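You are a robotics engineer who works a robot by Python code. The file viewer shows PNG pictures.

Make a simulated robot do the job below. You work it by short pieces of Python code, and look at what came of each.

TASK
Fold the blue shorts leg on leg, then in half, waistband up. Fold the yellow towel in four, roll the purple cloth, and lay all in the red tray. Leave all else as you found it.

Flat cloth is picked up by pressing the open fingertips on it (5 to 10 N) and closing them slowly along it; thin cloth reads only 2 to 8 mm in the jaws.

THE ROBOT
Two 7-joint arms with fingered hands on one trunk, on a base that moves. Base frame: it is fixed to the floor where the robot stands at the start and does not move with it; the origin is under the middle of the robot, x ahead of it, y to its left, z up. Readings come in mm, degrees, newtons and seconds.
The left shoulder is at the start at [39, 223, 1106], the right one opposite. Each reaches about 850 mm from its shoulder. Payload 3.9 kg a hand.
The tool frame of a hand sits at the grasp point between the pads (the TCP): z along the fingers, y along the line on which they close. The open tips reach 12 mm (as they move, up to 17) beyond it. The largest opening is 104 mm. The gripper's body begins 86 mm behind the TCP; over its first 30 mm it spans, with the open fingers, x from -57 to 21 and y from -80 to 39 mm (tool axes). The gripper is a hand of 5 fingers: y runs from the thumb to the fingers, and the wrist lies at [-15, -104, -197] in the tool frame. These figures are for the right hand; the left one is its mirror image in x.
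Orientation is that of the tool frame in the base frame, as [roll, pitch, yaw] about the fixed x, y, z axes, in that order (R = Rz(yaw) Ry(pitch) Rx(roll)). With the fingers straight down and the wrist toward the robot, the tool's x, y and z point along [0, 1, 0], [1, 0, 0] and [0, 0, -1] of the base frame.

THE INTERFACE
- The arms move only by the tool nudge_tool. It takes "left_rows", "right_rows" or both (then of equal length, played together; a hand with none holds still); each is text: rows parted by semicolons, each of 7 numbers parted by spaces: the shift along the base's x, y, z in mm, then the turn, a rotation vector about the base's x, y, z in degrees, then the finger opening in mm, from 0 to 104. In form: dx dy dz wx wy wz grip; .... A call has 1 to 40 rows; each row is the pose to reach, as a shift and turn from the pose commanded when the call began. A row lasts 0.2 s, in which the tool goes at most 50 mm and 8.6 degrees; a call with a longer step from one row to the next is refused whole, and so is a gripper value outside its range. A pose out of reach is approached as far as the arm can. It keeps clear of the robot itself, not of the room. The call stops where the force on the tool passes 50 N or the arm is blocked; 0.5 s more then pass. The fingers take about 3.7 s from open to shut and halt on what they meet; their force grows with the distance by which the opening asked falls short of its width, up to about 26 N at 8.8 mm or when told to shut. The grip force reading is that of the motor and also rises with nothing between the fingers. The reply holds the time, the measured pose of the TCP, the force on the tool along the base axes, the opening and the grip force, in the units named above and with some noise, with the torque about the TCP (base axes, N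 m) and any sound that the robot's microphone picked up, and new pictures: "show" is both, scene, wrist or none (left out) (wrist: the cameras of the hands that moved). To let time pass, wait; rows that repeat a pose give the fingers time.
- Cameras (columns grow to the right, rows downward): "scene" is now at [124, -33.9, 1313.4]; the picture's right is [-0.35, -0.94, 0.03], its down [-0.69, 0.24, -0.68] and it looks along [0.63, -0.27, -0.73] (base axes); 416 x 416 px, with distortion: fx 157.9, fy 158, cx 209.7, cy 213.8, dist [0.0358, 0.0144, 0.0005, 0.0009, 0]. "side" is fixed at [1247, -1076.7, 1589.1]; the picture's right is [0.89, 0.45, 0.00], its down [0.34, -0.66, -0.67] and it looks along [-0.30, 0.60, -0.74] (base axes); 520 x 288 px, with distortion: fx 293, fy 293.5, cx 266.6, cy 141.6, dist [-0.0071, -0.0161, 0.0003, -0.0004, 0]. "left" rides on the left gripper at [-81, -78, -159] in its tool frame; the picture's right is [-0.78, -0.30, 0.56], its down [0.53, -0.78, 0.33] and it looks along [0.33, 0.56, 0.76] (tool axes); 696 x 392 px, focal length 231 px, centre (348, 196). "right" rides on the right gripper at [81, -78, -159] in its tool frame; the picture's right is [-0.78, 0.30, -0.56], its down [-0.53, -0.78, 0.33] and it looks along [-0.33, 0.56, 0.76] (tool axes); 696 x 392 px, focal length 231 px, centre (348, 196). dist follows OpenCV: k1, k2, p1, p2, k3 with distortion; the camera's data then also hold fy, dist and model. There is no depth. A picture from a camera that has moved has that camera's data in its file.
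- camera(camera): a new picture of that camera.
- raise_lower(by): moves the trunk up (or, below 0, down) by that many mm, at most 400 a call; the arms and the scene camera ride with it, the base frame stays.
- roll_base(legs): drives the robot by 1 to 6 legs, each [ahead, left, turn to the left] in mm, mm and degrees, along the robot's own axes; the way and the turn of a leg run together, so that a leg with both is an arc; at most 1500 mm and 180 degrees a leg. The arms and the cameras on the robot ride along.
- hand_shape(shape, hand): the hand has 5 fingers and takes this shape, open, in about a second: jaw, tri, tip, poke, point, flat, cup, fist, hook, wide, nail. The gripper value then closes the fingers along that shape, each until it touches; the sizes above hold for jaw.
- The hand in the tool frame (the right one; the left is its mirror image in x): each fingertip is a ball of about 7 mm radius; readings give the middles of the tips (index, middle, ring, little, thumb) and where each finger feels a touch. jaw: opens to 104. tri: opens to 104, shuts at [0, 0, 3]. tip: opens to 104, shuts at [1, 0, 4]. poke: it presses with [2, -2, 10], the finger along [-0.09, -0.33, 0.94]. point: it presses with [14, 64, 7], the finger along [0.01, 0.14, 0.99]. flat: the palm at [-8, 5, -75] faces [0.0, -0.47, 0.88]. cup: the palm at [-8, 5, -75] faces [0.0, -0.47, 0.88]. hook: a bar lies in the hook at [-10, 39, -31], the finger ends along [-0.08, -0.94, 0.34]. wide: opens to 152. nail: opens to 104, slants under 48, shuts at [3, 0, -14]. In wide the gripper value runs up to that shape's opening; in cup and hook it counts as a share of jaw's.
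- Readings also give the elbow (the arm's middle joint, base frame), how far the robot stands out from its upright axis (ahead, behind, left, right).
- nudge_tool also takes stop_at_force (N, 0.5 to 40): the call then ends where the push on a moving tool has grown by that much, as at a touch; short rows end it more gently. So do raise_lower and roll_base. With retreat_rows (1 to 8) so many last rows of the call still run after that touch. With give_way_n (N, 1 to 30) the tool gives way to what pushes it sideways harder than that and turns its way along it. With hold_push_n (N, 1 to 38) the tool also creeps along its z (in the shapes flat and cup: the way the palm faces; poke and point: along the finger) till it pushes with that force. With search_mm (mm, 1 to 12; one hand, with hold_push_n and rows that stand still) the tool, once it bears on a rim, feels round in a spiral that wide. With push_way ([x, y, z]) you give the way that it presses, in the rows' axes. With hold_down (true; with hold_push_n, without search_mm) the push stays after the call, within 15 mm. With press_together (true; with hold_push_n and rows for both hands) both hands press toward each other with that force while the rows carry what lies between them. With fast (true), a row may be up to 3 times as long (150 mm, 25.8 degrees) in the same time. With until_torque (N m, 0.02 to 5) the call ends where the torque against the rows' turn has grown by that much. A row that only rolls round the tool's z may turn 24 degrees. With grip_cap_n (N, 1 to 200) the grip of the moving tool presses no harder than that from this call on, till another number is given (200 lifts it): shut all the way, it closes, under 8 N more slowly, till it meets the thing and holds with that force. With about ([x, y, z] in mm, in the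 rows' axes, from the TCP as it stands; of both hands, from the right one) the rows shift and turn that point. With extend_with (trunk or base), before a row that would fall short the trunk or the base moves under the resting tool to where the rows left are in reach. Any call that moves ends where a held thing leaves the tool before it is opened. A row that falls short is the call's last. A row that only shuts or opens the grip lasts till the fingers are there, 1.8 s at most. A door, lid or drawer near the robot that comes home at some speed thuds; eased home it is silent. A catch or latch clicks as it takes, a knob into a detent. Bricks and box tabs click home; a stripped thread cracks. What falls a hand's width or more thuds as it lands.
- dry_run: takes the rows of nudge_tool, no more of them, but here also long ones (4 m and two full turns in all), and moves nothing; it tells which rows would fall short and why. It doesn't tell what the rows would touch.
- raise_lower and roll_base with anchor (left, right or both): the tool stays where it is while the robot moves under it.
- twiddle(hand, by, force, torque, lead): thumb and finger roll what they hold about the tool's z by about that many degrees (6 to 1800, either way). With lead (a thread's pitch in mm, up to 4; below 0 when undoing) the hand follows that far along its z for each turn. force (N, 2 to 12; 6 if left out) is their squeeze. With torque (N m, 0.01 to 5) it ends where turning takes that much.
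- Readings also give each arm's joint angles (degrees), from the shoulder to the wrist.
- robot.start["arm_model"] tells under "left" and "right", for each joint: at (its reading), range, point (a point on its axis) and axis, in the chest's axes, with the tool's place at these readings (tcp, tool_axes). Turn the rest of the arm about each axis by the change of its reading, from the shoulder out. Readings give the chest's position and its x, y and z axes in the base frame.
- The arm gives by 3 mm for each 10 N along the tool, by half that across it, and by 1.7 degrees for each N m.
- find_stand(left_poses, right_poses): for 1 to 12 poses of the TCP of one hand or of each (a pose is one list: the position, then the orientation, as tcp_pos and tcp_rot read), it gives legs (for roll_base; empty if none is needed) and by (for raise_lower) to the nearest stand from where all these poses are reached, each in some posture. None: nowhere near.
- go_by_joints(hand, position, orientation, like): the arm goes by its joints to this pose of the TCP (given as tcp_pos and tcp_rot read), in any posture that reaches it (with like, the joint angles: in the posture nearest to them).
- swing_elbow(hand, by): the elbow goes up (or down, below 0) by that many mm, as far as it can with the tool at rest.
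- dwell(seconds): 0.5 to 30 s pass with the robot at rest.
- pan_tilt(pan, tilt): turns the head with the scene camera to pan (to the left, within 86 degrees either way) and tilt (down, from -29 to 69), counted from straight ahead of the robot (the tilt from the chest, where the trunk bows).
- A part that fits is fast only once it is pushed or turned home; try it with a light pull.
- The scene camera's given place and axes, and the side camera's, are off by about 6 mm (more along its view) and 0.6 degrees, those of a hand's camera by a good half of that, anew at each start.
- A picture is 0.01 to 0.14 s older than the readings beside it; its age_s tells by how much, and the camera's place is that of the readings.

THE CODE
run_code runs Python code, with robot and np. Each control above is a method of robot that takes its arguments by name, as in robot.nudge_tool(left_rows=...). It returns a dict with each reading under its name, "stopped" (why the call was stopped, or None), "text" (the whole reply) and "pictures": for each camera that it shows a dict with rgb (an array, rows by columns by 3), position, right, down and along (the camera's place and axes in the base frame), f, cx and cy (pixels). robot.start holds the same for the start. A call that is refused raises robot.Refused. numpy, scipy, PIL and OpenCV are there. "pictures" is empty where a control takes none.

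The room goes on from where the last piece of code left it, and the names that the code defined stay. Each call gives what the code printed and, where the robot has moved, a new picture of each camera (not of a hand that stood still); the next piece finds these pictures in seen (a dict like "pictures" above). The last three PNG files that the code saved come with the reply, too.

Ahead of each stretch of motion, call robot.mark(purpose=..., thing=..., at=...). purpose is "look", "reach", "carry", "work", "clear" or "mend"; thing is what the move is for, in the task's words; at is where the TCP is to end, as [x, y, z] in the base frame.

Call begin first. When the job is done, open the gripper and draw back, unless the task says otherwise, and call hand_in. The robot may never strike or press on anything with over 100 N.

Request:
begin()

```text
The code runs in /workdir/runs/start0.
time_s: 0.0
left_tcp_pos: [513.6, -50.6, 941.8]
left_tcp_rot: [180.0, -0.1, 90.1]
left_force: [0.0, 0.0, 0.0]
left_torque: [0.0, 0.0, 0.0]
left_gripper_width: 103.6
left_grip_force: 0.0
left_shape: jaw
left_fingertips: [[-5.4, 58.1, 3.1], [10.5, 59.8, 3.6], [27.2, 60.4, 0.9], [43.0, 56.8, -19.5], [-0.3, -58.8, 1.6]]
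left_joint angles: [90.3, 9.8, -77.6, 96.1, 48.6, -96.7, 79.2]
left_elbow: [364.0, 260.0, 1079.0]
right_tcp_pos: [383.6, -328.4, 1020.6]
right_tcp_rot: [-179.9, 0.0, 89.8]
right_force: [0.0, 0.0, 0.0]
right_torque: [0.0, 0.0, 0.0]
right_gripper_width: 103.6
right_grip_force: 0.0
right_shape: jaw
right_fingertips: [[5.5, 58.0, 2.2], [-11.1, 59.4, 4.1], [-27.8, 59.2, -0.1], [-42.4, 56.9, -18.9], [0.5, -59.4, 2.1]]
right_joint angles: [10.9, 104.4, 13.4, 132.8, 86.0, -67.7, 49.3]
right_elbow: [50.0, -539.0, 1194.0]
trunk travel left (down, up): [-225.0, 166.0]
robot x, y, heading: [0.1, -3.0, 0.2]
stands out: [590.0, 400.0, 320.0, 620.0]
chest position: [0.0, -2.1, 1109.5]
chest axes: [[0.9949, 0.0002, -0.1008], [0.0, 1.0, 0.0019], [0.1008, -0.0019, 0.9949]]
head pan, tilt: [-20.8, 41.4]
at 0 s; pictures: scene, right, left, side
```

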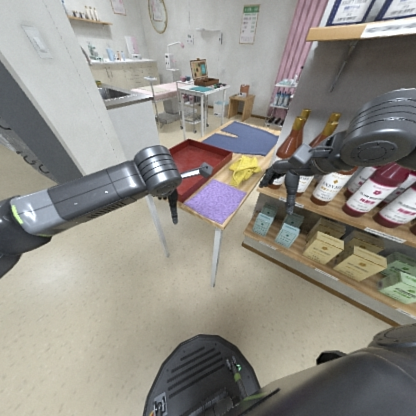

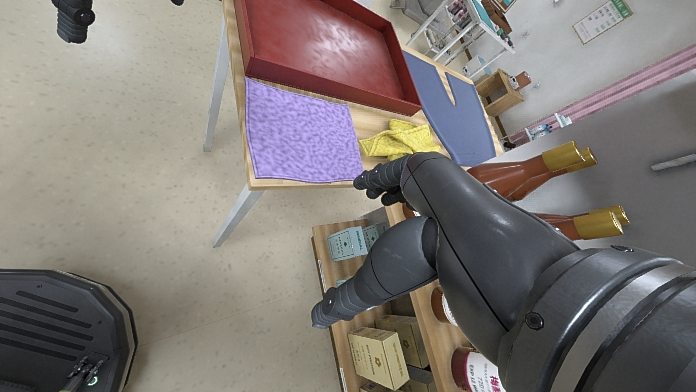

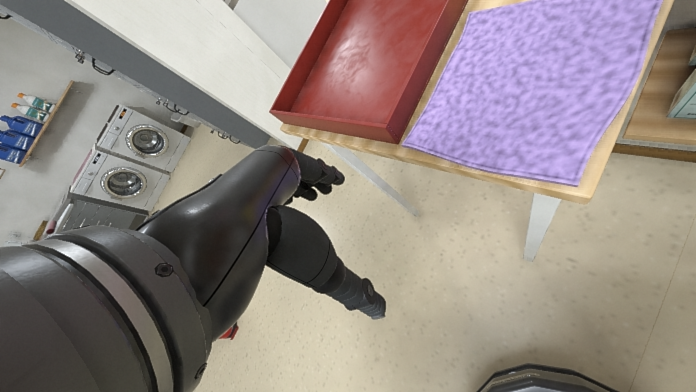

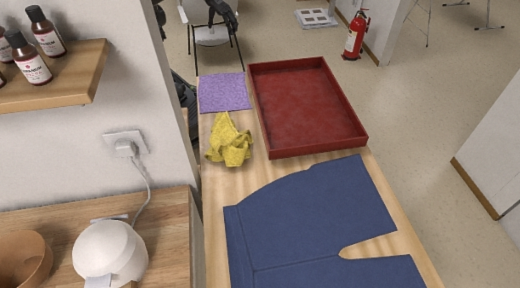

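```python
import numpy as np, cv2, os
from PIL import Image
S=robot.start
print(S.keys())
for k,v in S['pictures'].items():
    print(k,{a:(b if a!='rgb' else b.shape) for a,b in v.items()})
print(S['arm_model'])
def up(p,name,s=3,box=None):
    im=p['rgb']
    if box is not None:
        x0,y0,x1,y1=box
        im=im[y0:y1,x0:x1]
    im=cv2.resize(np.ascontiguousarray(im),None,fx=s,fy=s,interpolation=cv2.INTER_CUBIC)
    Image.fromarray(im).save(name)
up(S['pictures']['scene'],'a.png',3)
up(S['pictures']['side'],'b.png',3)
up(S['pictures']['right'],'c.png',2)
print(os.getcwd())
```

```text
dict_keys(['stopped', 'text', 'time_s', 'left_tcp_pos', 'left_tcp_rot', 'left_force', 'left_torque', 'left_gripper_width', 'left_grip_force', 'left_shape', 'left_fingertips', 'left_joint angles', 'left_elbow', 'right_tcp_pos', 'right_tcp_rot', 'right_force', 'right_torque', 'right_gripper_width', 'right_grip_force', 'right_shape', 'right_fingertips', 'right_joint angles', 'right_elbow', 'trunk travel left (down, up)', 'robot x, y, heading', 'stands out', 'chest position', 'chest axes', 'head pan, tilt', 'pictures', 'arm_model'])
scene {'position': array([ 124. ,  -33.9, 1313.4]), 'right': array([-0.3531, -0.935 ,  0.034 ]), 'down': array([-0.6902,  0.2357, -0.6842]), 'along': array([ 0.6317, -0.265 , -0.7285]), 'f': 157.9, 'cx': 209.7, 'cy': 213.8, 'fy': 158.0, 'dist': array([0.0358, 0.0144, 0.0005, 0.0009, 0.    ]), 'model': 'radial', 'age_s': 0.024, 'rgb': (416, 416, 3)}
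right {'position': array([ 306. , -247.1, 1178.8]), 'right': array([ 0.2929, -0.7782,  0.5556]), 'down': array([-0.7794, -0.5309, -0.3327]), 'along': array([ 0.5538, -0.3356, -0.762 ]), 'f': 231.1, 'cx': 348.0, 'cy': 196.0, 'age_s': 0.041, 'rgb': (392, 696, 3)}
left {'position': array([ 436. , -132.4, 1100.5]), 'right': array([-0.2953, -0.7754, -0.5582]), 'down': array([-0.7771,  0.5348, -0.3317]), 'along': array([ 0.5557,  0.3359, -0.7605]), 'f': 231.1, 'cx': 348.0, 'cy': 196.0, 'age_s': 0.05, 'rgb': (392, 696, 3)}
side {'position': array([ 1247. , -1076.7,  1589.1]), 'right': array([0.8921, 0.4517, 0.    ]), 'down': array([ 0.3366, -0.6647, -0.6671]), 'along': array([-0.3013,  0.5951, -0.745 ]), 'f': 293.0, 'cx': 266.6, 'cy': 141.6, 'fy': 293.5, 'dist': array([-0.0071, -0.0161,  0.0003, -0.0004,  0.    ]), 'model': 'radial', 'age_s': 0.041, 'rgb': (288, 520, 3)}
{'left': {'at': [90.28, 9.82, -77.65, 96.13, 48.61, -96.7, 79.18], 'range': [[-66.0, 170.0], [-23.0, 147.0], [-147.0, 147.0], [2.0, 144.0], [-164.0, 164.0], [-115.0, 115.0], [-172.0, 172.0]], 'point': [[38.9, 155.6, 0.2], [38.9, 225.1, 0.1], [135.7, 241.9, 0.7], [365.0, 261.7, 6.2], [390.7, 168.7, 27.6], [402.8, -31.7, 71.8], [440.2, -31.8, 31.4]], 'axis': [[-0.0002, -1.0, 0.0019], [-0.0058, 0.0019, 1.0], [-0.9854, -0.1705, -0.0054], [0.0422, -0.2126, -0.9762], [-0.0591, 0.9749, -0.2149], [-0.7204, -0.1906, -0.6669], [-0.6795, 0.0008, 0.7337]], 'slides': [False, False, False, False, False, False, False], 'tcp': [526.7, -47.0, -113.9], 'tool_axes': [[-0.0016, 1.0, -0.0026], [0.9949, 0.0019, 0.1011], [0.1011, -0.0025, -0.9949]]}, 'right': {'at': [10.88, 104.45, 13.38, 132.75, 85.97, -67.74, 49.32], 'range': [[-66.0, 170.0], [-23.0, 147.0], [-147.0, 147.0], [2.0, 144.0], [-164.0, 164.0], [-115.0, 115.0], [-172.0,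 172.0]], 'point': [[38.8, -151.5, 0.8], [38.8, -221.0, 1.0], [34.1, -316.1, 25.2], [41.5, -536.9, 89.9], [121.2, -482.6, 111.5], [265.6, -338.7, 138.2], [302.9, -338.9, 97.8]], 'axis': [[-0.0002, -1.0, 0.0019], [-0.9818, -0.0002, -0.1897], [-0.0475, -0.9679, 0.2468], [-0.4059, 0.2444, 0.8806], [0.7024, 0.6999, 0.1295], [0.5548, -0.6523, 0.5165], [0.6788, -0.0041, -0.7343]], 'slides': [False, False, False, False, False, False, False], 'tcp': [389.3, -324.5, -47.7], 'tool_axes': [[0.0033, 1.0, -0.0026], [0.995, -0.003, 0.1002], [0.1002, -0.0029, -0.995]]}}
/workdir/runs/start0
at 0 s; pictures: a.png, b.png, c.png
```

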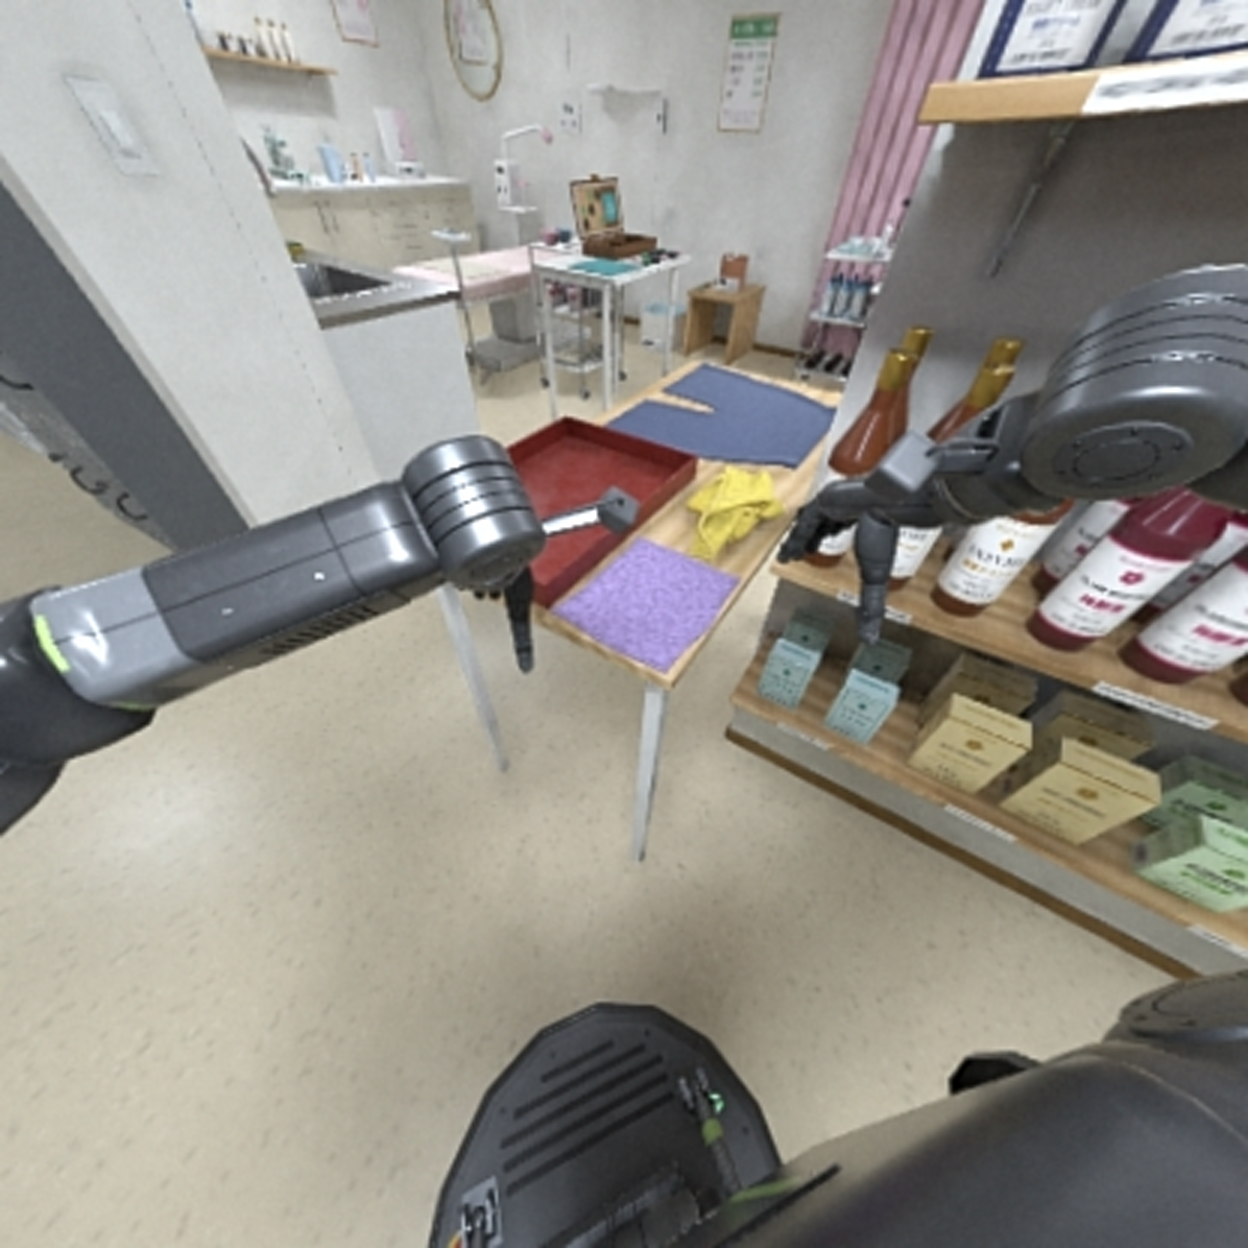

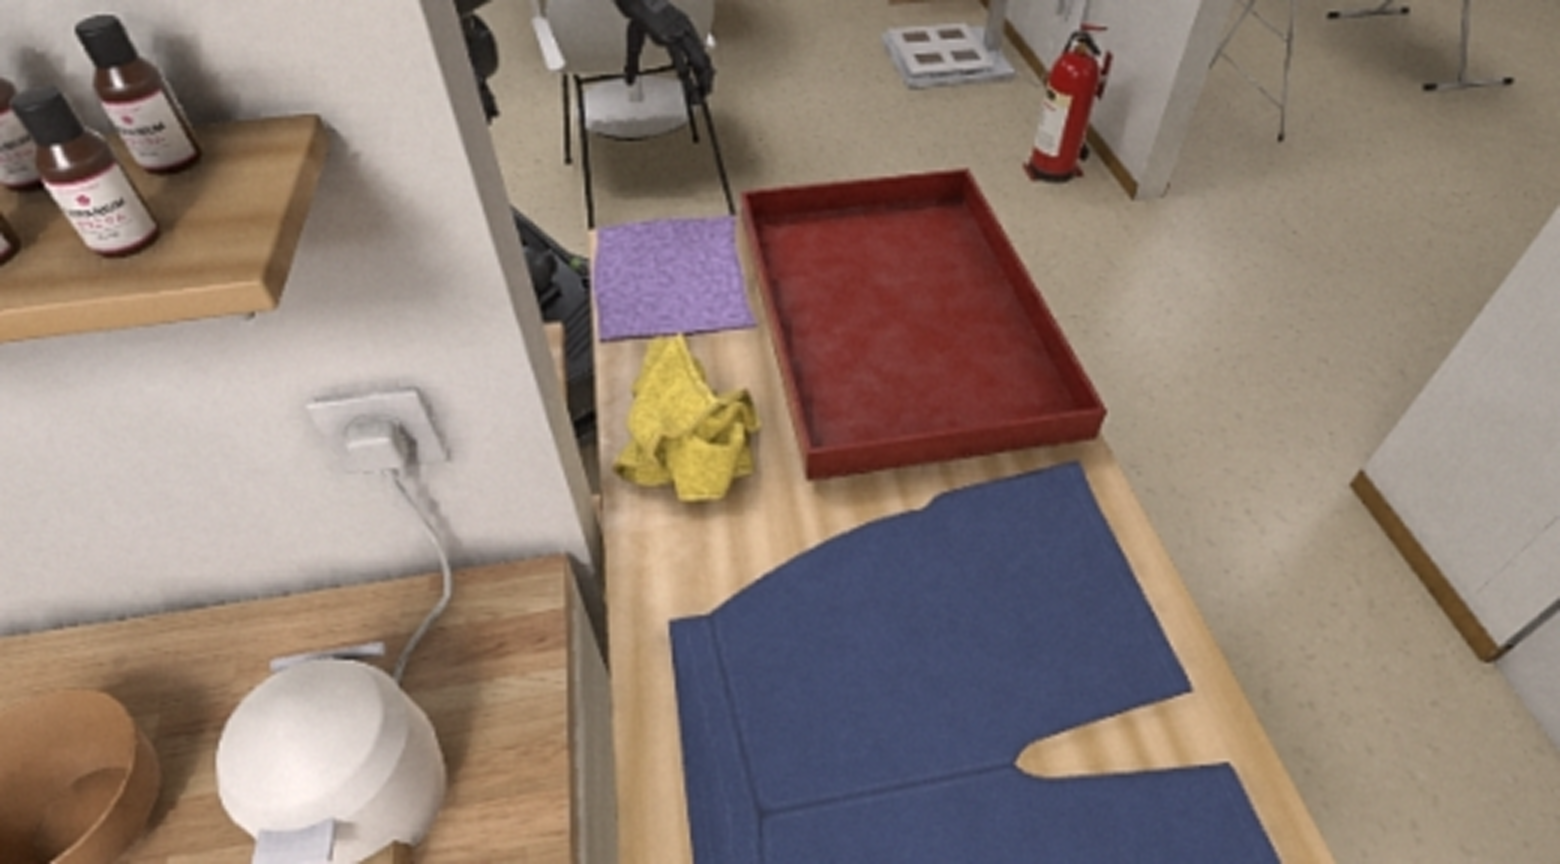

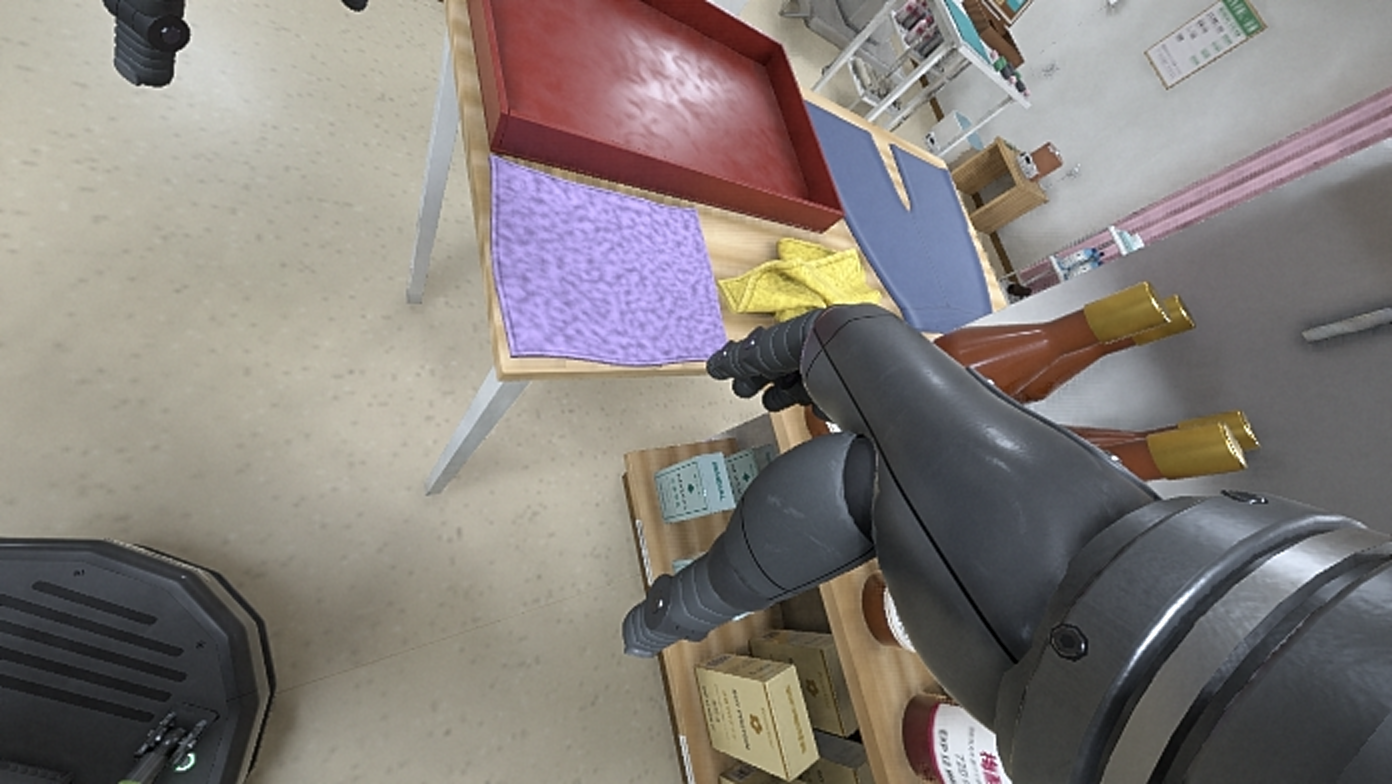

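```python
from scipy.spatial.transform import Rotation as Rot
def Kof(p): return np.array([[p['f'],0,p['cx']],[0,p.get('fy',p['f']),p['cy']],[0,0,1.]])
def Dof(p): return np.array(p.get('dist',np.zeros(5)),float)
def Rc(p): return np.stack([p['right'],p['down'],p['along']],1)
def ray(p,u,v):
    x=cv2.undistortPointsIter(np.array([[[u,v]]],float),Kof(p),Dof(p),None,None,(3,100,1e-9))[0,0]
    d=Rc(p)@np.array([x[0],x[1],1]); return np.array(p['position'],float),d/np.linalg.norm(d)
def onz(p,u,v,z):
    o,d=ray(p,u,v); return o+d*(z-o[2])/d[2]
def proj(p,P):
    P=np.atleast_2d(np.array(P,float)); c=(P-p['position'])@Rc(p)
    zz=np.maximum(c[:,2],1e-3)
    x=c[:,0]/zz;y=c[:,1]/zz;k=Dof(p);r2=x*x+y*y
    g=1+k[0]*r2+k[1]*r2**2+k[4]*r2**3
    xd=x*g+2*k[2]*x*y+k[3]*(r2+2*x*x); yd=y*g+k[2]*(r2+2*y*y)+2*k[3]*x*y
    K=Kof(p); o=np.stack([K[0,0]*xd+K[0,2],K[1,1]*yd+K[1,2]],1); o[c[:,2]<=1]=-1e4
    return o
def tri(obs):
    A=np.zeros((3,3));b=np.zeros(3);R=[]
    for p,u,v in obs:
        o,d=ray(p,u,v);M=np.eye(3)-np.outer(d,d);A+=M;b+=M@o;R.append((o,M))
    X=np.linalg.solve(A,b); return X.round(1),[round(float(np.linalg.norm(M@(X-o))),1) for o,M in R]
P0=S['pictures']; sc,sd,rr,ll=P0['scene'],P0['side'],P0['right'],P0['left']
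def q(x,y,s): return ((x+.5)/s-.5,(y+.5)/s-.5)
print('purple near right',tri([(sc,*q(662,672,3)),(sd,*q(596,229,3)),(rr,*q(511,356,2)),(ll,579,186)]))
print('purple near left',tri([(sc,*q(553,609,3)),(sd,*q(735,215,3)),(rr,*q(491,156,2)),(ll,403,145)]))
print('purple far left',tri([(sc,*q(641,538,3)),(sd,*q(756,326,3)),(rr,*q(696,209,2)),(ll,470,13)]))
print('purple far right',tri([(sc,*q(740,578,3)),(sd,*q(600,341,3))]))
print('tray far right top',tri([(sc,*q(697,457,3)),(sd,*q(807,449,3)),(rr,*q(843,213,2))]))
print('tray far left top',tri([(sc,*q(567,417,3)),(sd,*q(1105,409,3)),(rr,*q(782,44,2))]))
print('tray near right top',tri([(sd,*q(742,191,3)),(rr,*q(501,112,2)),(ll,387,125)]))
print('tray near left top',tri([(sd,*q(968,169,3)),(ll,270,111)]))
print('crotch',tri([(sc,*q(713,410,3)),(sd,*q(1015,765,3)),(rr,*q(909,211,2))]))
```

```text
purple near right (array([ 493.8, -239.6,  813. ]), [2.3, 9.8, 1.9, 8.8])
purple near left (array([ 657.4, -125.6,  819.5]), [2.3, 2.8, 1.0, 5.4])
purple far left (array([ 801.6, -320.9,  812.4]), [8.0, 4.1, 4.1, 8.6])
purple far right (array([ 635.3, -442.8,  813.8]), [0.9, 0.9])
tray far right top (array([ 972.5, -516.6,  856.8]), [3.4, 2.0, 5.1])
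tray far left top (array([1247.5, -312.6,  856.1]), [4.1, 1.2, 3.2])
tray near right top (array([ 668.5, -120.9,  861.3]), [2.2, 1.3, 3.2])
tray near left top (array([942.4,  83.6, 859. ]), [0.7, 0.7])
crotch (array([1284.1, -726.5,  810.6]), [2.6, 1.8, 2.9])
at 0 s; pictures: none, as the robot has not moved
```

```python
ZT=812.
def ortho(p,x0,x1,y0,y1,z=ZT,s=1.0,grid=100,ang=0,org=(0,0)):
    # image: right=+a, up=+b ; world = org + a*ea + b*eb
    a=np.arange(x0,x1,1/s); b=np.arange(y1,y0,-1/s)
    A,B=np.meshgrid(a,b); c,sn=np.cos(np.radians(ang)),np.sin(np.radians(ang))
    P=np.stack([org[0]+A*c-B*sn,org[1]+A*sn+B*c,np.full_like(A,z)],-1).reshape(-1,3)
    uv=proj(p,P).astype(np.float32).reshape(*A.shape,2)
    im=cv2.remap(np.ascontiguousarray(p['rgb']),uv[...,0],uv[...,1],cv2.INTER_CUBIC)
    if grid:
        ov=im.copy()
        for g in range(int(np.ceil(x0/grid))*grid,int(x1),grid):
            u=int((g-x0)*s);cv2.line(ov,(u,0),(u,im.shape[0]),(0,255,0),1)
        for g in range(int(np.ceil(y0/grid))*grid,int(y1),grid):
            v=int((y1-g)*s);cv2.line(ov,(0,v),(im.shape[1],v),(0,255,0),1)
        im=cv2.addWeighted(ov,.3,im,.7,0)
        for g in range(int(np.ceil(x0/grid))*grid,int(x1),grid):
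            cv2.putText(im,str(g),(int((g-x0)*s)+2,12),0,.4,(255,255,255),1)
        for g in range(int(np.ceil(y0/grid))*grid,int(y1),grid):
            cv2.putText(im,str(g),(2,int((y1-g)*s)-2),0,.4,(255,255,255),1)
    return im
def sv(im,n): Image.fromarray(im).save(n)
sv(ortho(sd,300,1900,-1400,300,s=.7),'a.png')
sv(ortho(sc,300,1900,-1400,300,s=.7),'b.png')
sv(ortho(sc,-600,3000,-2200,1600,z=0,s=.33,grid=200),'c.png')
```

```text
at 0 s; pictures: a.png, b.png, c.png
```

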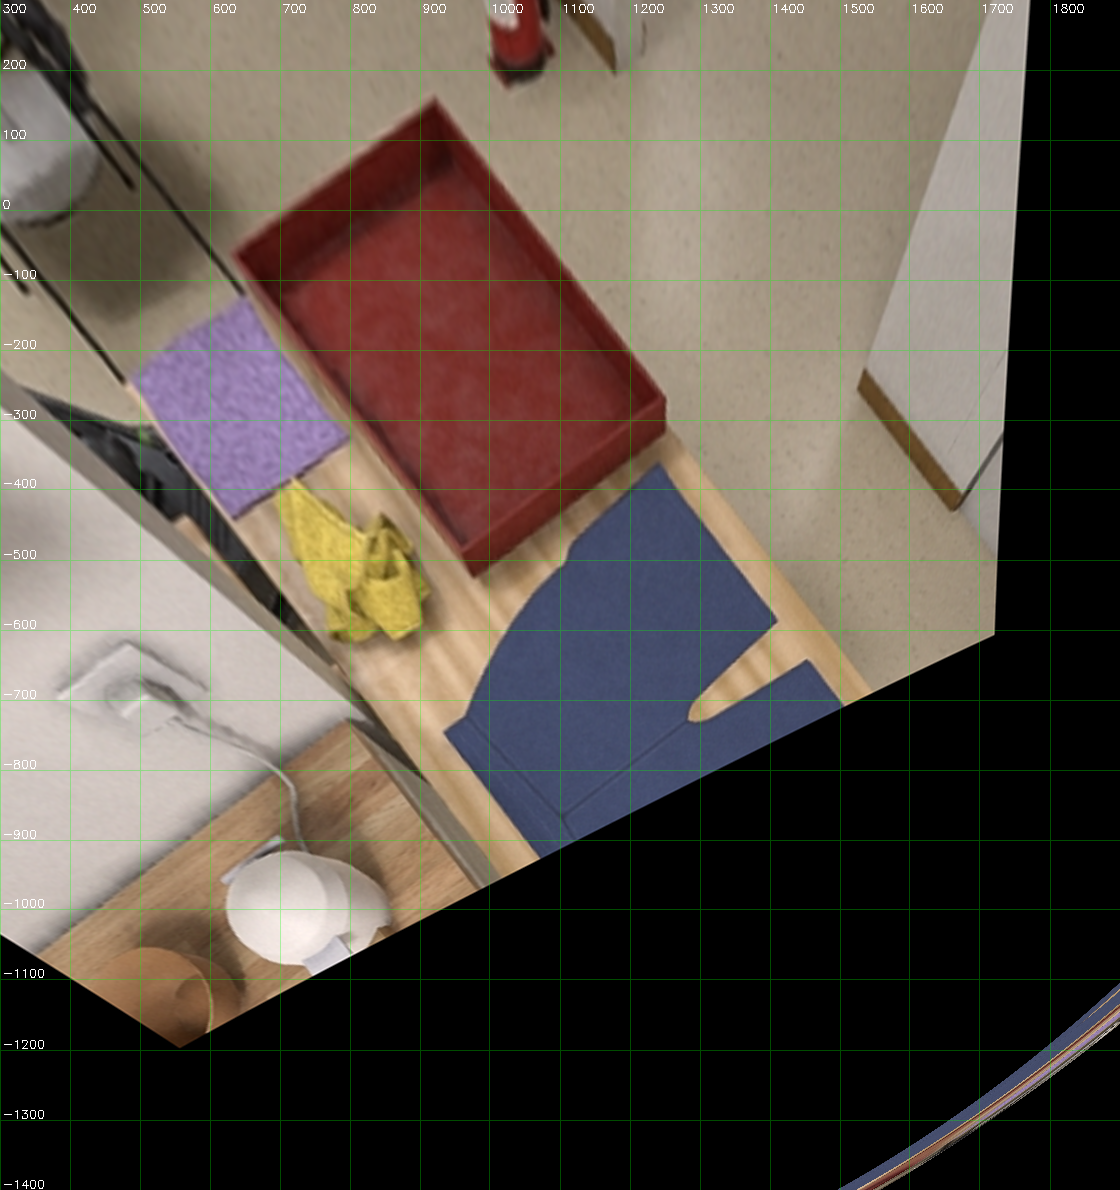

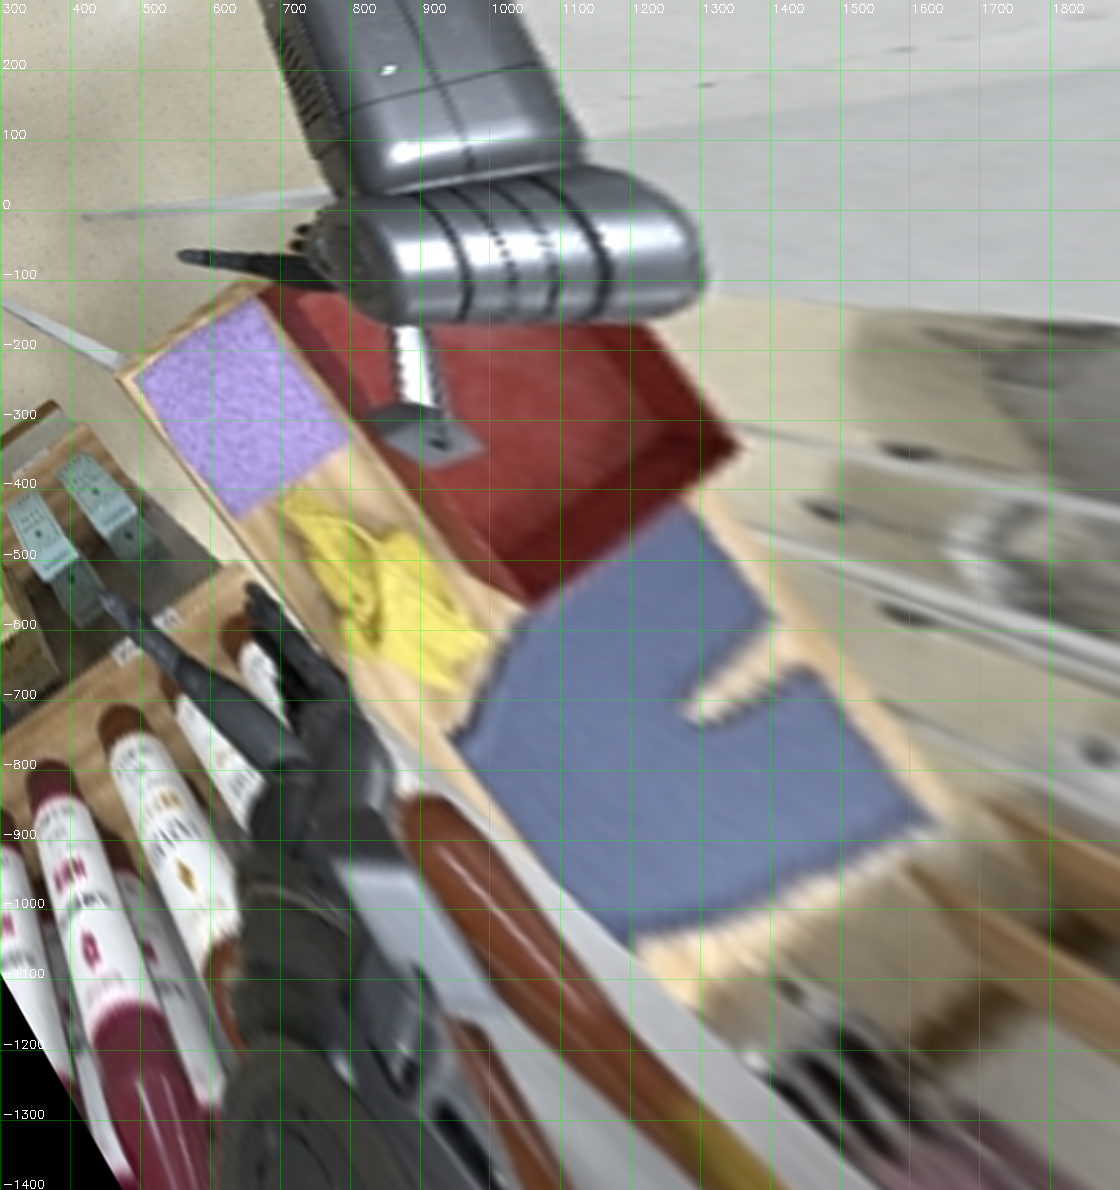

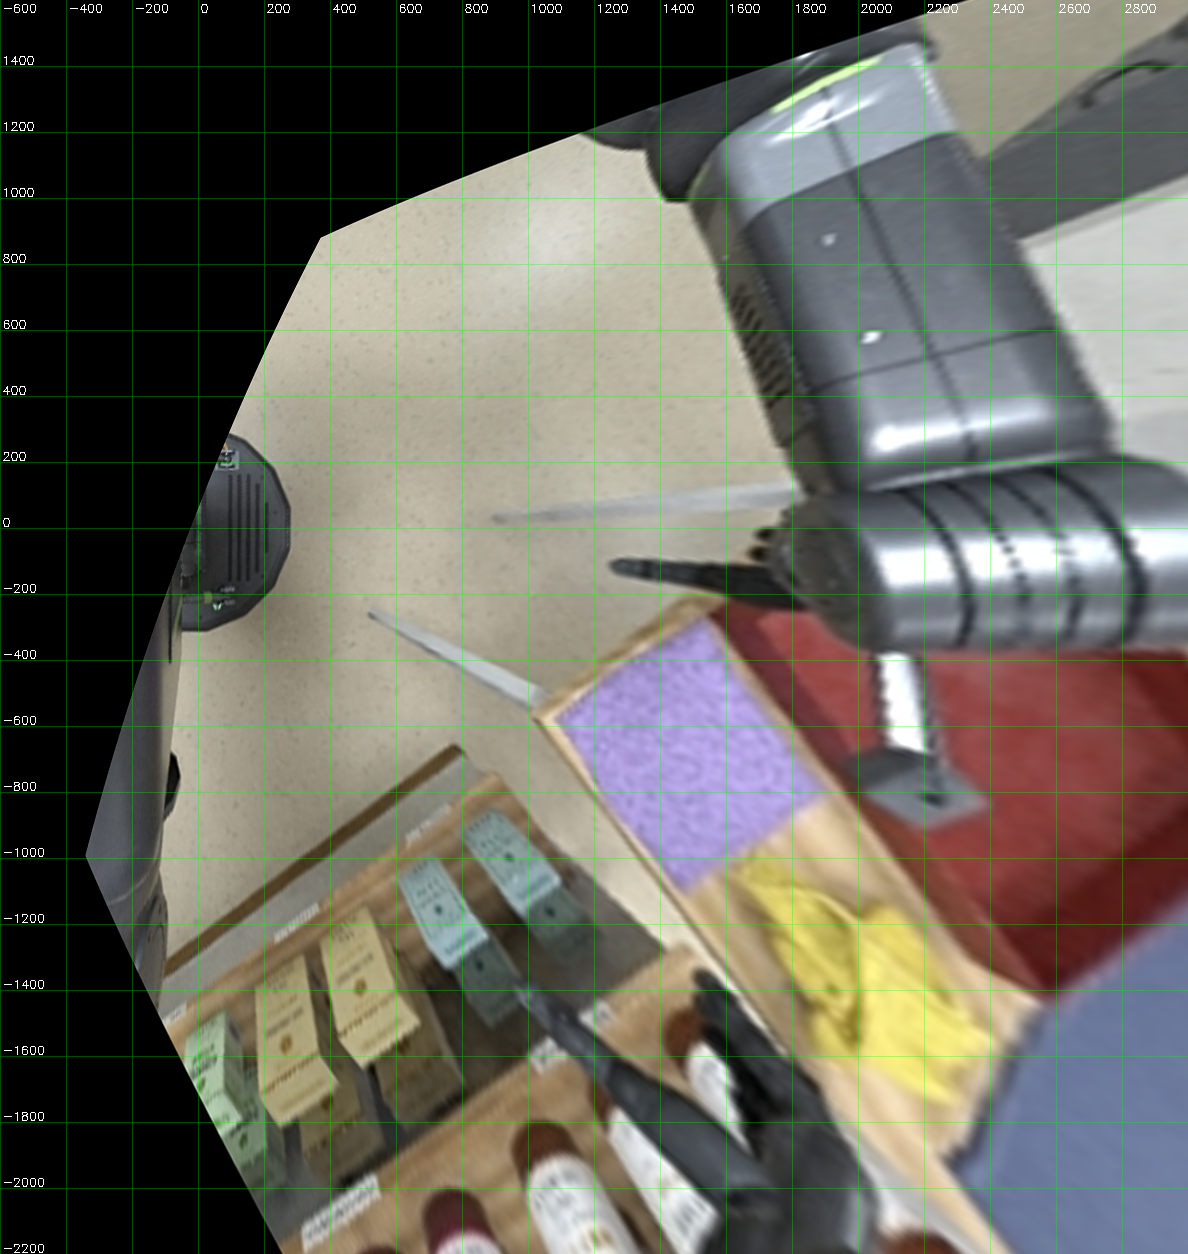

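```python
ANG=36.5; ORG=(468,-237)
def o2(p,x0,x1,y0,y1,z=ZT,s=1.0,grid=100): return ortho(p,x0,x1,y0,y1,z,s,grid,ANG,ORG)
sv(np.hstack([o2(sd,-200,800,-1400,200,s=.7),o2(sc,-200,800,-1400,200,s=.7)]),'a.png')
sv(o2(sd,-1000,3000,-2000,2400,z=0,s=.28,grid=200),'b.png')
sv(o2(ll,-1000,3600,-2000,2400,z=0,s=.28,grid=200),'c.png')
```

```text
at 0 s; pictures: a.png, b.png, c.png
```

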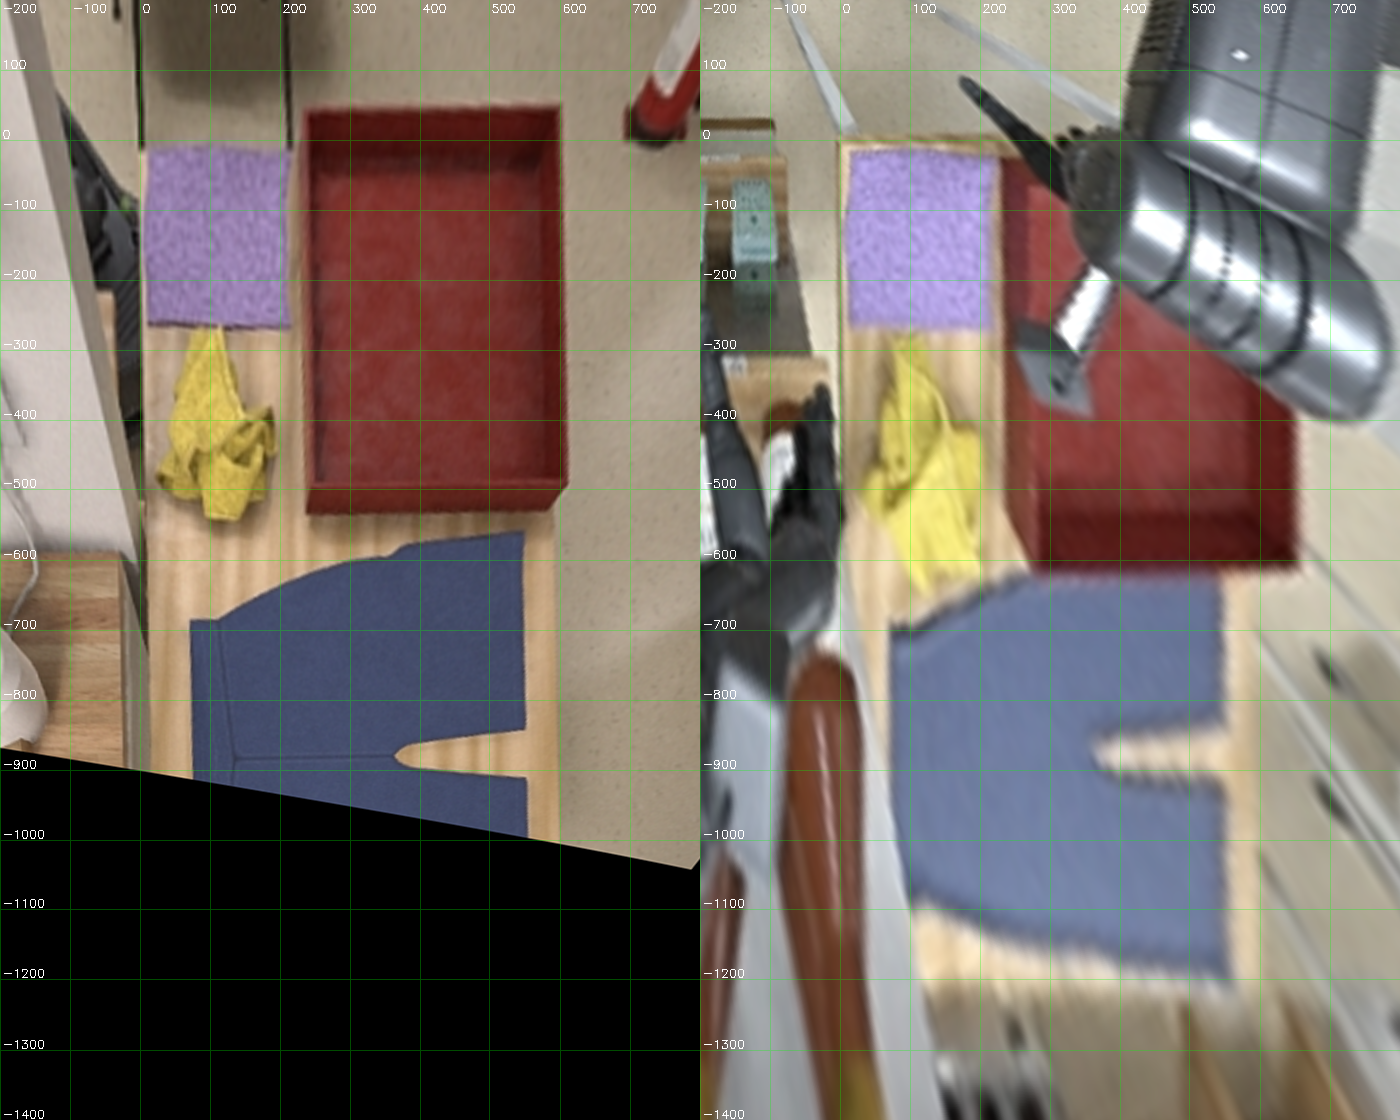

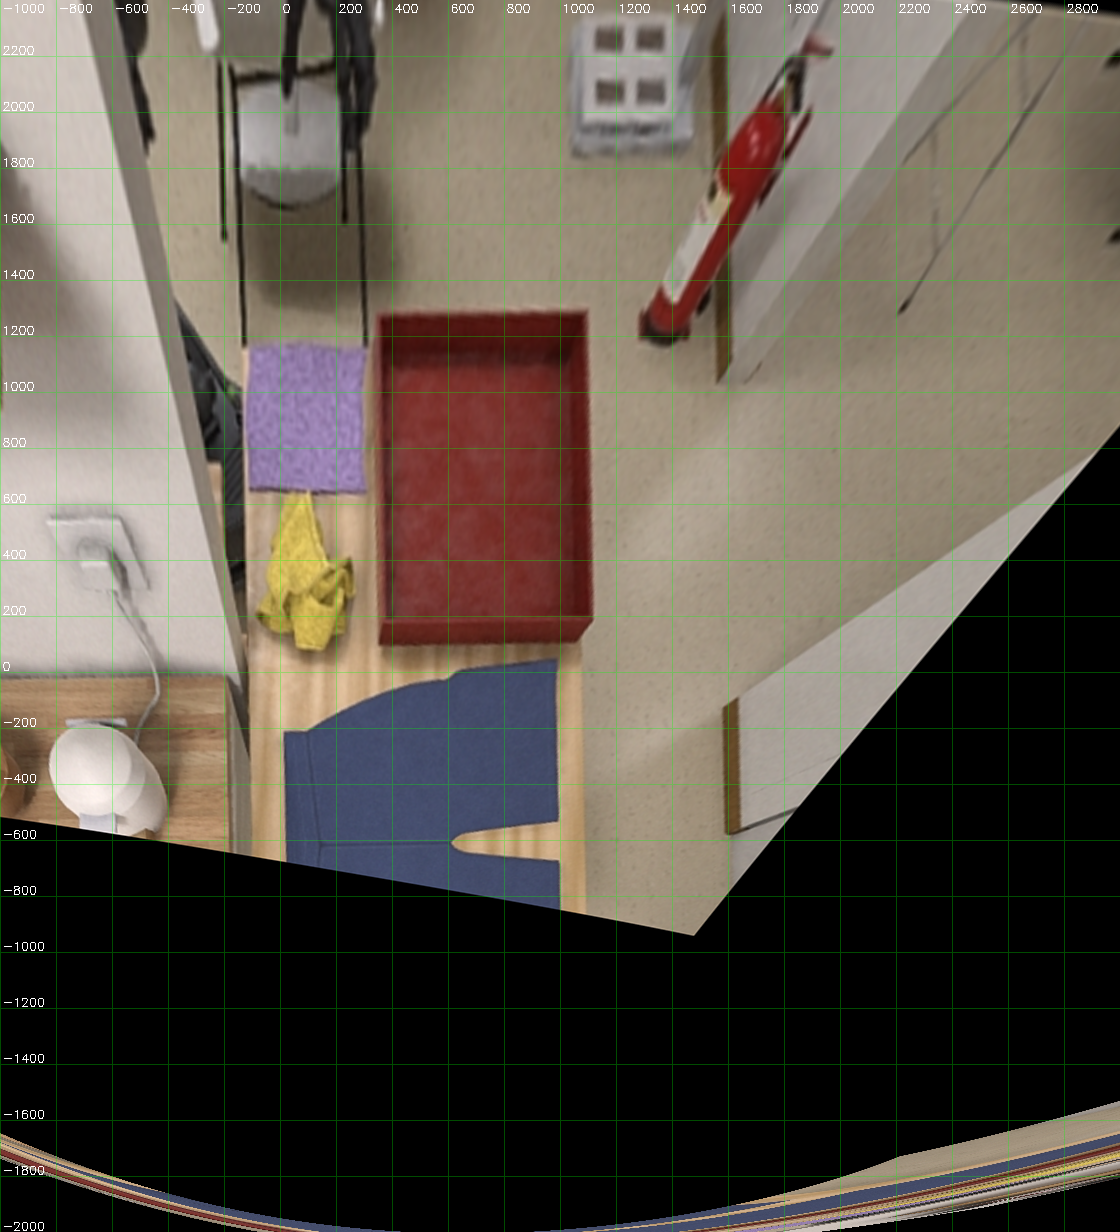

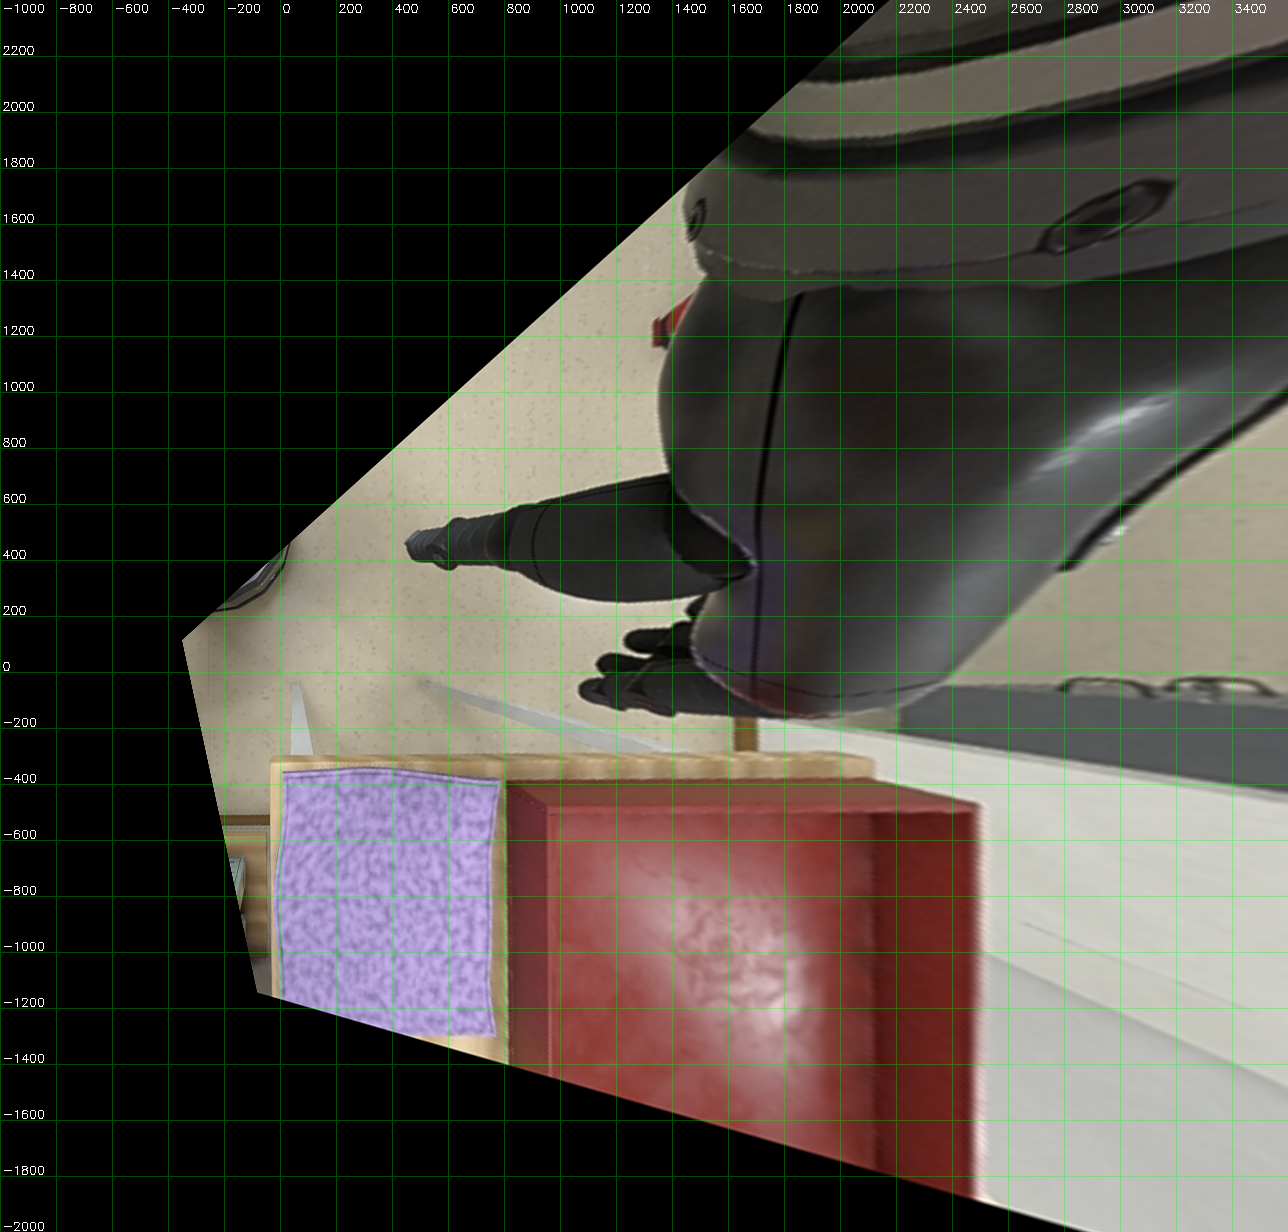

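```python
cA,sA=np.cos(np.radians(ANG)),np.sin(np.radians(ANG))
RT=np.array([[cA,-sA,0],[sA,cA,0],[0,0,1.]]); OT=np.array([ORG[0],ORG[1],0.])
def W(p): return RT@np.array(p,float)+OT
def T(p): return RT.T@(np.array(p,float)-OT)
def rpy(R): return Rot.from_matrix(R).as_euler('xyz',degrees=True)
def Rm(e): return Rot.from_euler('xyz',e,degrees=True).as_matrix()
def rv(v): return Rot.from_rotvec(np.radians(v)).as_matrix()
def ori(yaw,lean=0,pitch=0):
    # table frame; yaw: direction of tool y (thumb->fingers); lean about tool y, pitch about tool x
    y=np.array([np.cos(np.radians(yaw)),np.sin(np.radians(yaw)),0]);z=np.array([0,0,-1.]);x=np.cross(y,z)
    return np.stack([x,y,z],1)@rv([0,lean,0])@rv([pitch,0,0])
AM=S['arm_model']
def fk(h,qq,pts=False):
    m=AM[h];R=np.eye(3);t=np.zeros(3);P=[]
    for i in range(7):
        ax=np.array(m['axis'][i]);ax=ax/np.linalg.norm(ax);p=np.array(m['point'][i])
        P.append(R@p+t)
        Ri=rv(ax*(qq[i]-m['at'][i])); t=R@(p-Ri@p)+t; R=R@Ri
    pos=R@np.array(m['tcp'])+t; Ro=R@np.array(m['tool_axes']).T
    return (pos,Ro,P) if pts else (pos,Ro)
for h in('left','right'):
    pos,Ro,P=fk(h,AM[h]['at'],True); C=np.array(S['chest axes']).T
    print(h,C@pos+S['chest position'],rpy(C@Ro),[ (Ro.T@(p-pos)).round() for p in P[4:]])
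    print([np.linalg.norm(P[i+1]-P[i]).round() for i in range(6)])
for x in (700,800,900,1000,1100):
    print(x,robot.find_stand(left_poses=[[x,200,830,180,0,90]]))
print(robot.dry_run(left_rows='400 250 -110 0 0 0 100'))
```

```text
left [512.53271 -48.77825 943.00023] [1.79982827e+02 3.19562156e-02 9.01077329e+01] [array([ 216., -121., -155.]), array([  15., -104., -197.]), array([  15.,  -71., -153.])]
[np.float64(70.0), np.float64(98.0), np.float64(230.0), np.float64(99.0), np.float64(206.0), np.float64(55.0)]
right [ 382.50641 -326.43151 1022.18528] [-1.79965144e+02  5.75996958e-02  8.98277760e+01] [array([-159., -250., -185.]), array([ -15., -104., -197.]), array([ -15.,  -71., -153.])]
[np.float64(70.0), np.float64(98.0), np.float64(230.0), np.float64(99.0), np.float64(206.0), np.float64(55.0)]
700 {'stopped': None, 'text': 'legs: [[75.0, 0.0, 0.0]]\nby: 0.0', 'legs': [[75.0, 0.0, 0.0]], 'by': 0.0, 'pictures': {}}
800 {'stopped': None, 'text': 'legs: [[150.0, 0.0, 0.0]]\nby: -100.0', 'legs': [[150.0, 0.0, 0.0]], 'by': -100.0, 'pictures': {}}
900 {'stopped': None, 'text': 'legs: [[225.0, 0.0, 0.0]]\nby: -100.0', 'legs': [[225.0, 0.0, 0.0]], 'by': -100.0, 'pictures': {}}
1000 {'stopped': None, 'text': 'legs: [[375.0, 75.0, 0.0]]\nby: 0.0', 'legs': [[375.0, 75.0, 0.0]], 'by': 0.0, 'pictures': {}}
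1100 {'stopped': None, 'text': 'legs: [[450.0, 75.0, 0.0]]\nby: -100.0', 'legs': [[450.0, 75.0, 0.0]], 'by': -100.0, 'pictures': {}}
{'stopped': None, 'text': 'left hand would fall short: row 1 (row 1: the arm is stretched; short by 178.0 mm and 0.0 degrees; no clear posture reaches the last pose from here; it does with the base 200.0 mm ahead and 0.0 to the left; with extend_with the robot looks for a place from which the rows are in reach)\nleft fingertips at the last pose, as now bent (base frame): [[971.0, 195.0, 830.0], [972.0, 212.0, 829.0], [972.0, 229.0, 833.0], [969.0, 244.0, 852.0], [854.0, 200.0, 831.0]]', 'left hand would fall short': 'row 1 (row 1: the arm is stretched; short by 178.0 mm and 0.0 degrees; no clear posture reaches the last pose from here; it does with the base 200.0 mm ahead and 0.0 to the left; with extend_with the robot looks for a place from which the rows are in reach)', 'left fingertips at the last pose, as now bent (base frame)': [[971.0, 195.0, 830.0], [972.0, 212.0, 829.0], [972.0, 229.0, 833.0], [969.0, 244.0, 852.0], [854.0, 200.0, 831.0]], 'pictures': {}}
at 0 s; pictures: scene, side
```

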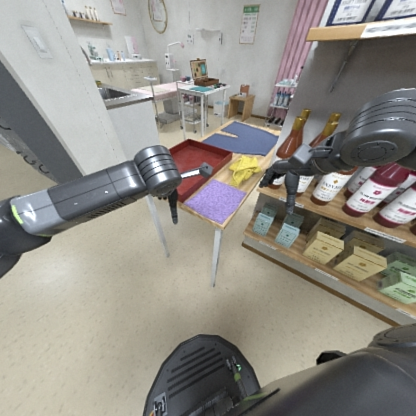

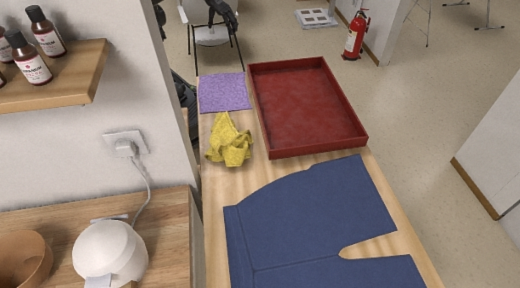

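```python
last=S
def base_T(r=None):
    r=r or last; x,y,h=r['robot x, y, heading']; p=T([x,y,0]); return np.array([p[0],p[1],h-ANG])
def leg(p0,p1):
    dth=(p1[2]-p0[2]+180)%360-180; t=np.radians(p0[2]); d=np.array(p1[:2])-p0[:2]
    dl=np.array([np.cos(t)*d[0]+np.sin(t)*d[1],-np.sin(t)*d[0]+np.cos(t)*d[1]])
    w=np.radians(dth)
    if abs(w)>1e-6:
        V=np.array([[np.sin(w),-(1-np.cos(w))],[1-np.cos(w),np.sin(w)]])/w; dl=np.linalg.solve(V,dl)
    return [round(float(dl[0]),1),round(float(dl[1]),1),round(float(dth),1)]
def drive(wps,**k):
    global last
    p=base_T();L=[]
    for w in wps: L.append(leg(p,np.array(w,float)));p=np.array(w,float)
    last=robot.roll_base(legs=L,**k); print(L,last['stopped'],base_T().round(1)); return last
robot.mark(purpose='reach',thing='blue shorts',at=W([530,-570,830]).tolist())
r=drive([[350,470,-75]])
print(r['text'])
```

```text
[[334.5, 496.0, -38.7]] None [370.1 482.2 -73.4]
time_s: 3.6
left_tcp_pos: [851.7, 17.2, 942.3]
left_tcp_rot: [180.0, -0.2, 53.0]
left_force: [-0.1, 0.2, 0.0]
left_torque: [-0.02, 0.0, -0.01]
left_gripper_width: 103.6
left_grip_force: 0.1
left_shape: jaw
left_fingertips: [[-5.4, 58.1, 3.1], [10.5, 59.8, 3.6], [27.2, 60.4, 0.9], [43.0, 56.8, -19.5], [-0.3, -58.8, 1.6]]
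left_joint angles: [90.3, 9.6, -77.7, 96.0, 48.6, -96.8, 79.2]
left_elbow: [921.0, 355.0, 1080.0]
right_tcp_pos: [581.0, -125.6, 1020.4]
right_tcp_rot: [-179.9, -0.2, 52.7]
right_force: [0.0, 0.2, -0.2]
right_torque: [-0.03, -0.01, 0.0]
right_gripper_width: 103.6
right_grip_force: 0.0
right_shape: jaw
right_fingertips: [[5.5, 58.0, 2.2], [-11.1, 59.4, 4.1], [-27.8, 59.2, -0.1], [-42.4, 56.9, -18.9], [0.5, -59.4, 2.1]]
right_joint angles: [11.1, 104.2, 13.2, 132.7, 86.0, -67.9, 49.2]
right_elbow: [189.0, -92.0, 1192.0]
trunk travel left (down, up): [-225.0, 166.0]
robot x, y, heading: [478.7, 370.8, -36.9]
stands out: [590.0, 400.0, 310.0, 620.0]
chest position: [472.2, 366.1, 1109.5]
chest axes: [[0.7937, -0.6, -0.1001], [0.6033, 0.7975, 0.0029], [0.0781, -0.0627, 0.995]]
head pan, tilt: [-20.8, 41.4]
at 4 s; pictures: scene, right, left, side
```

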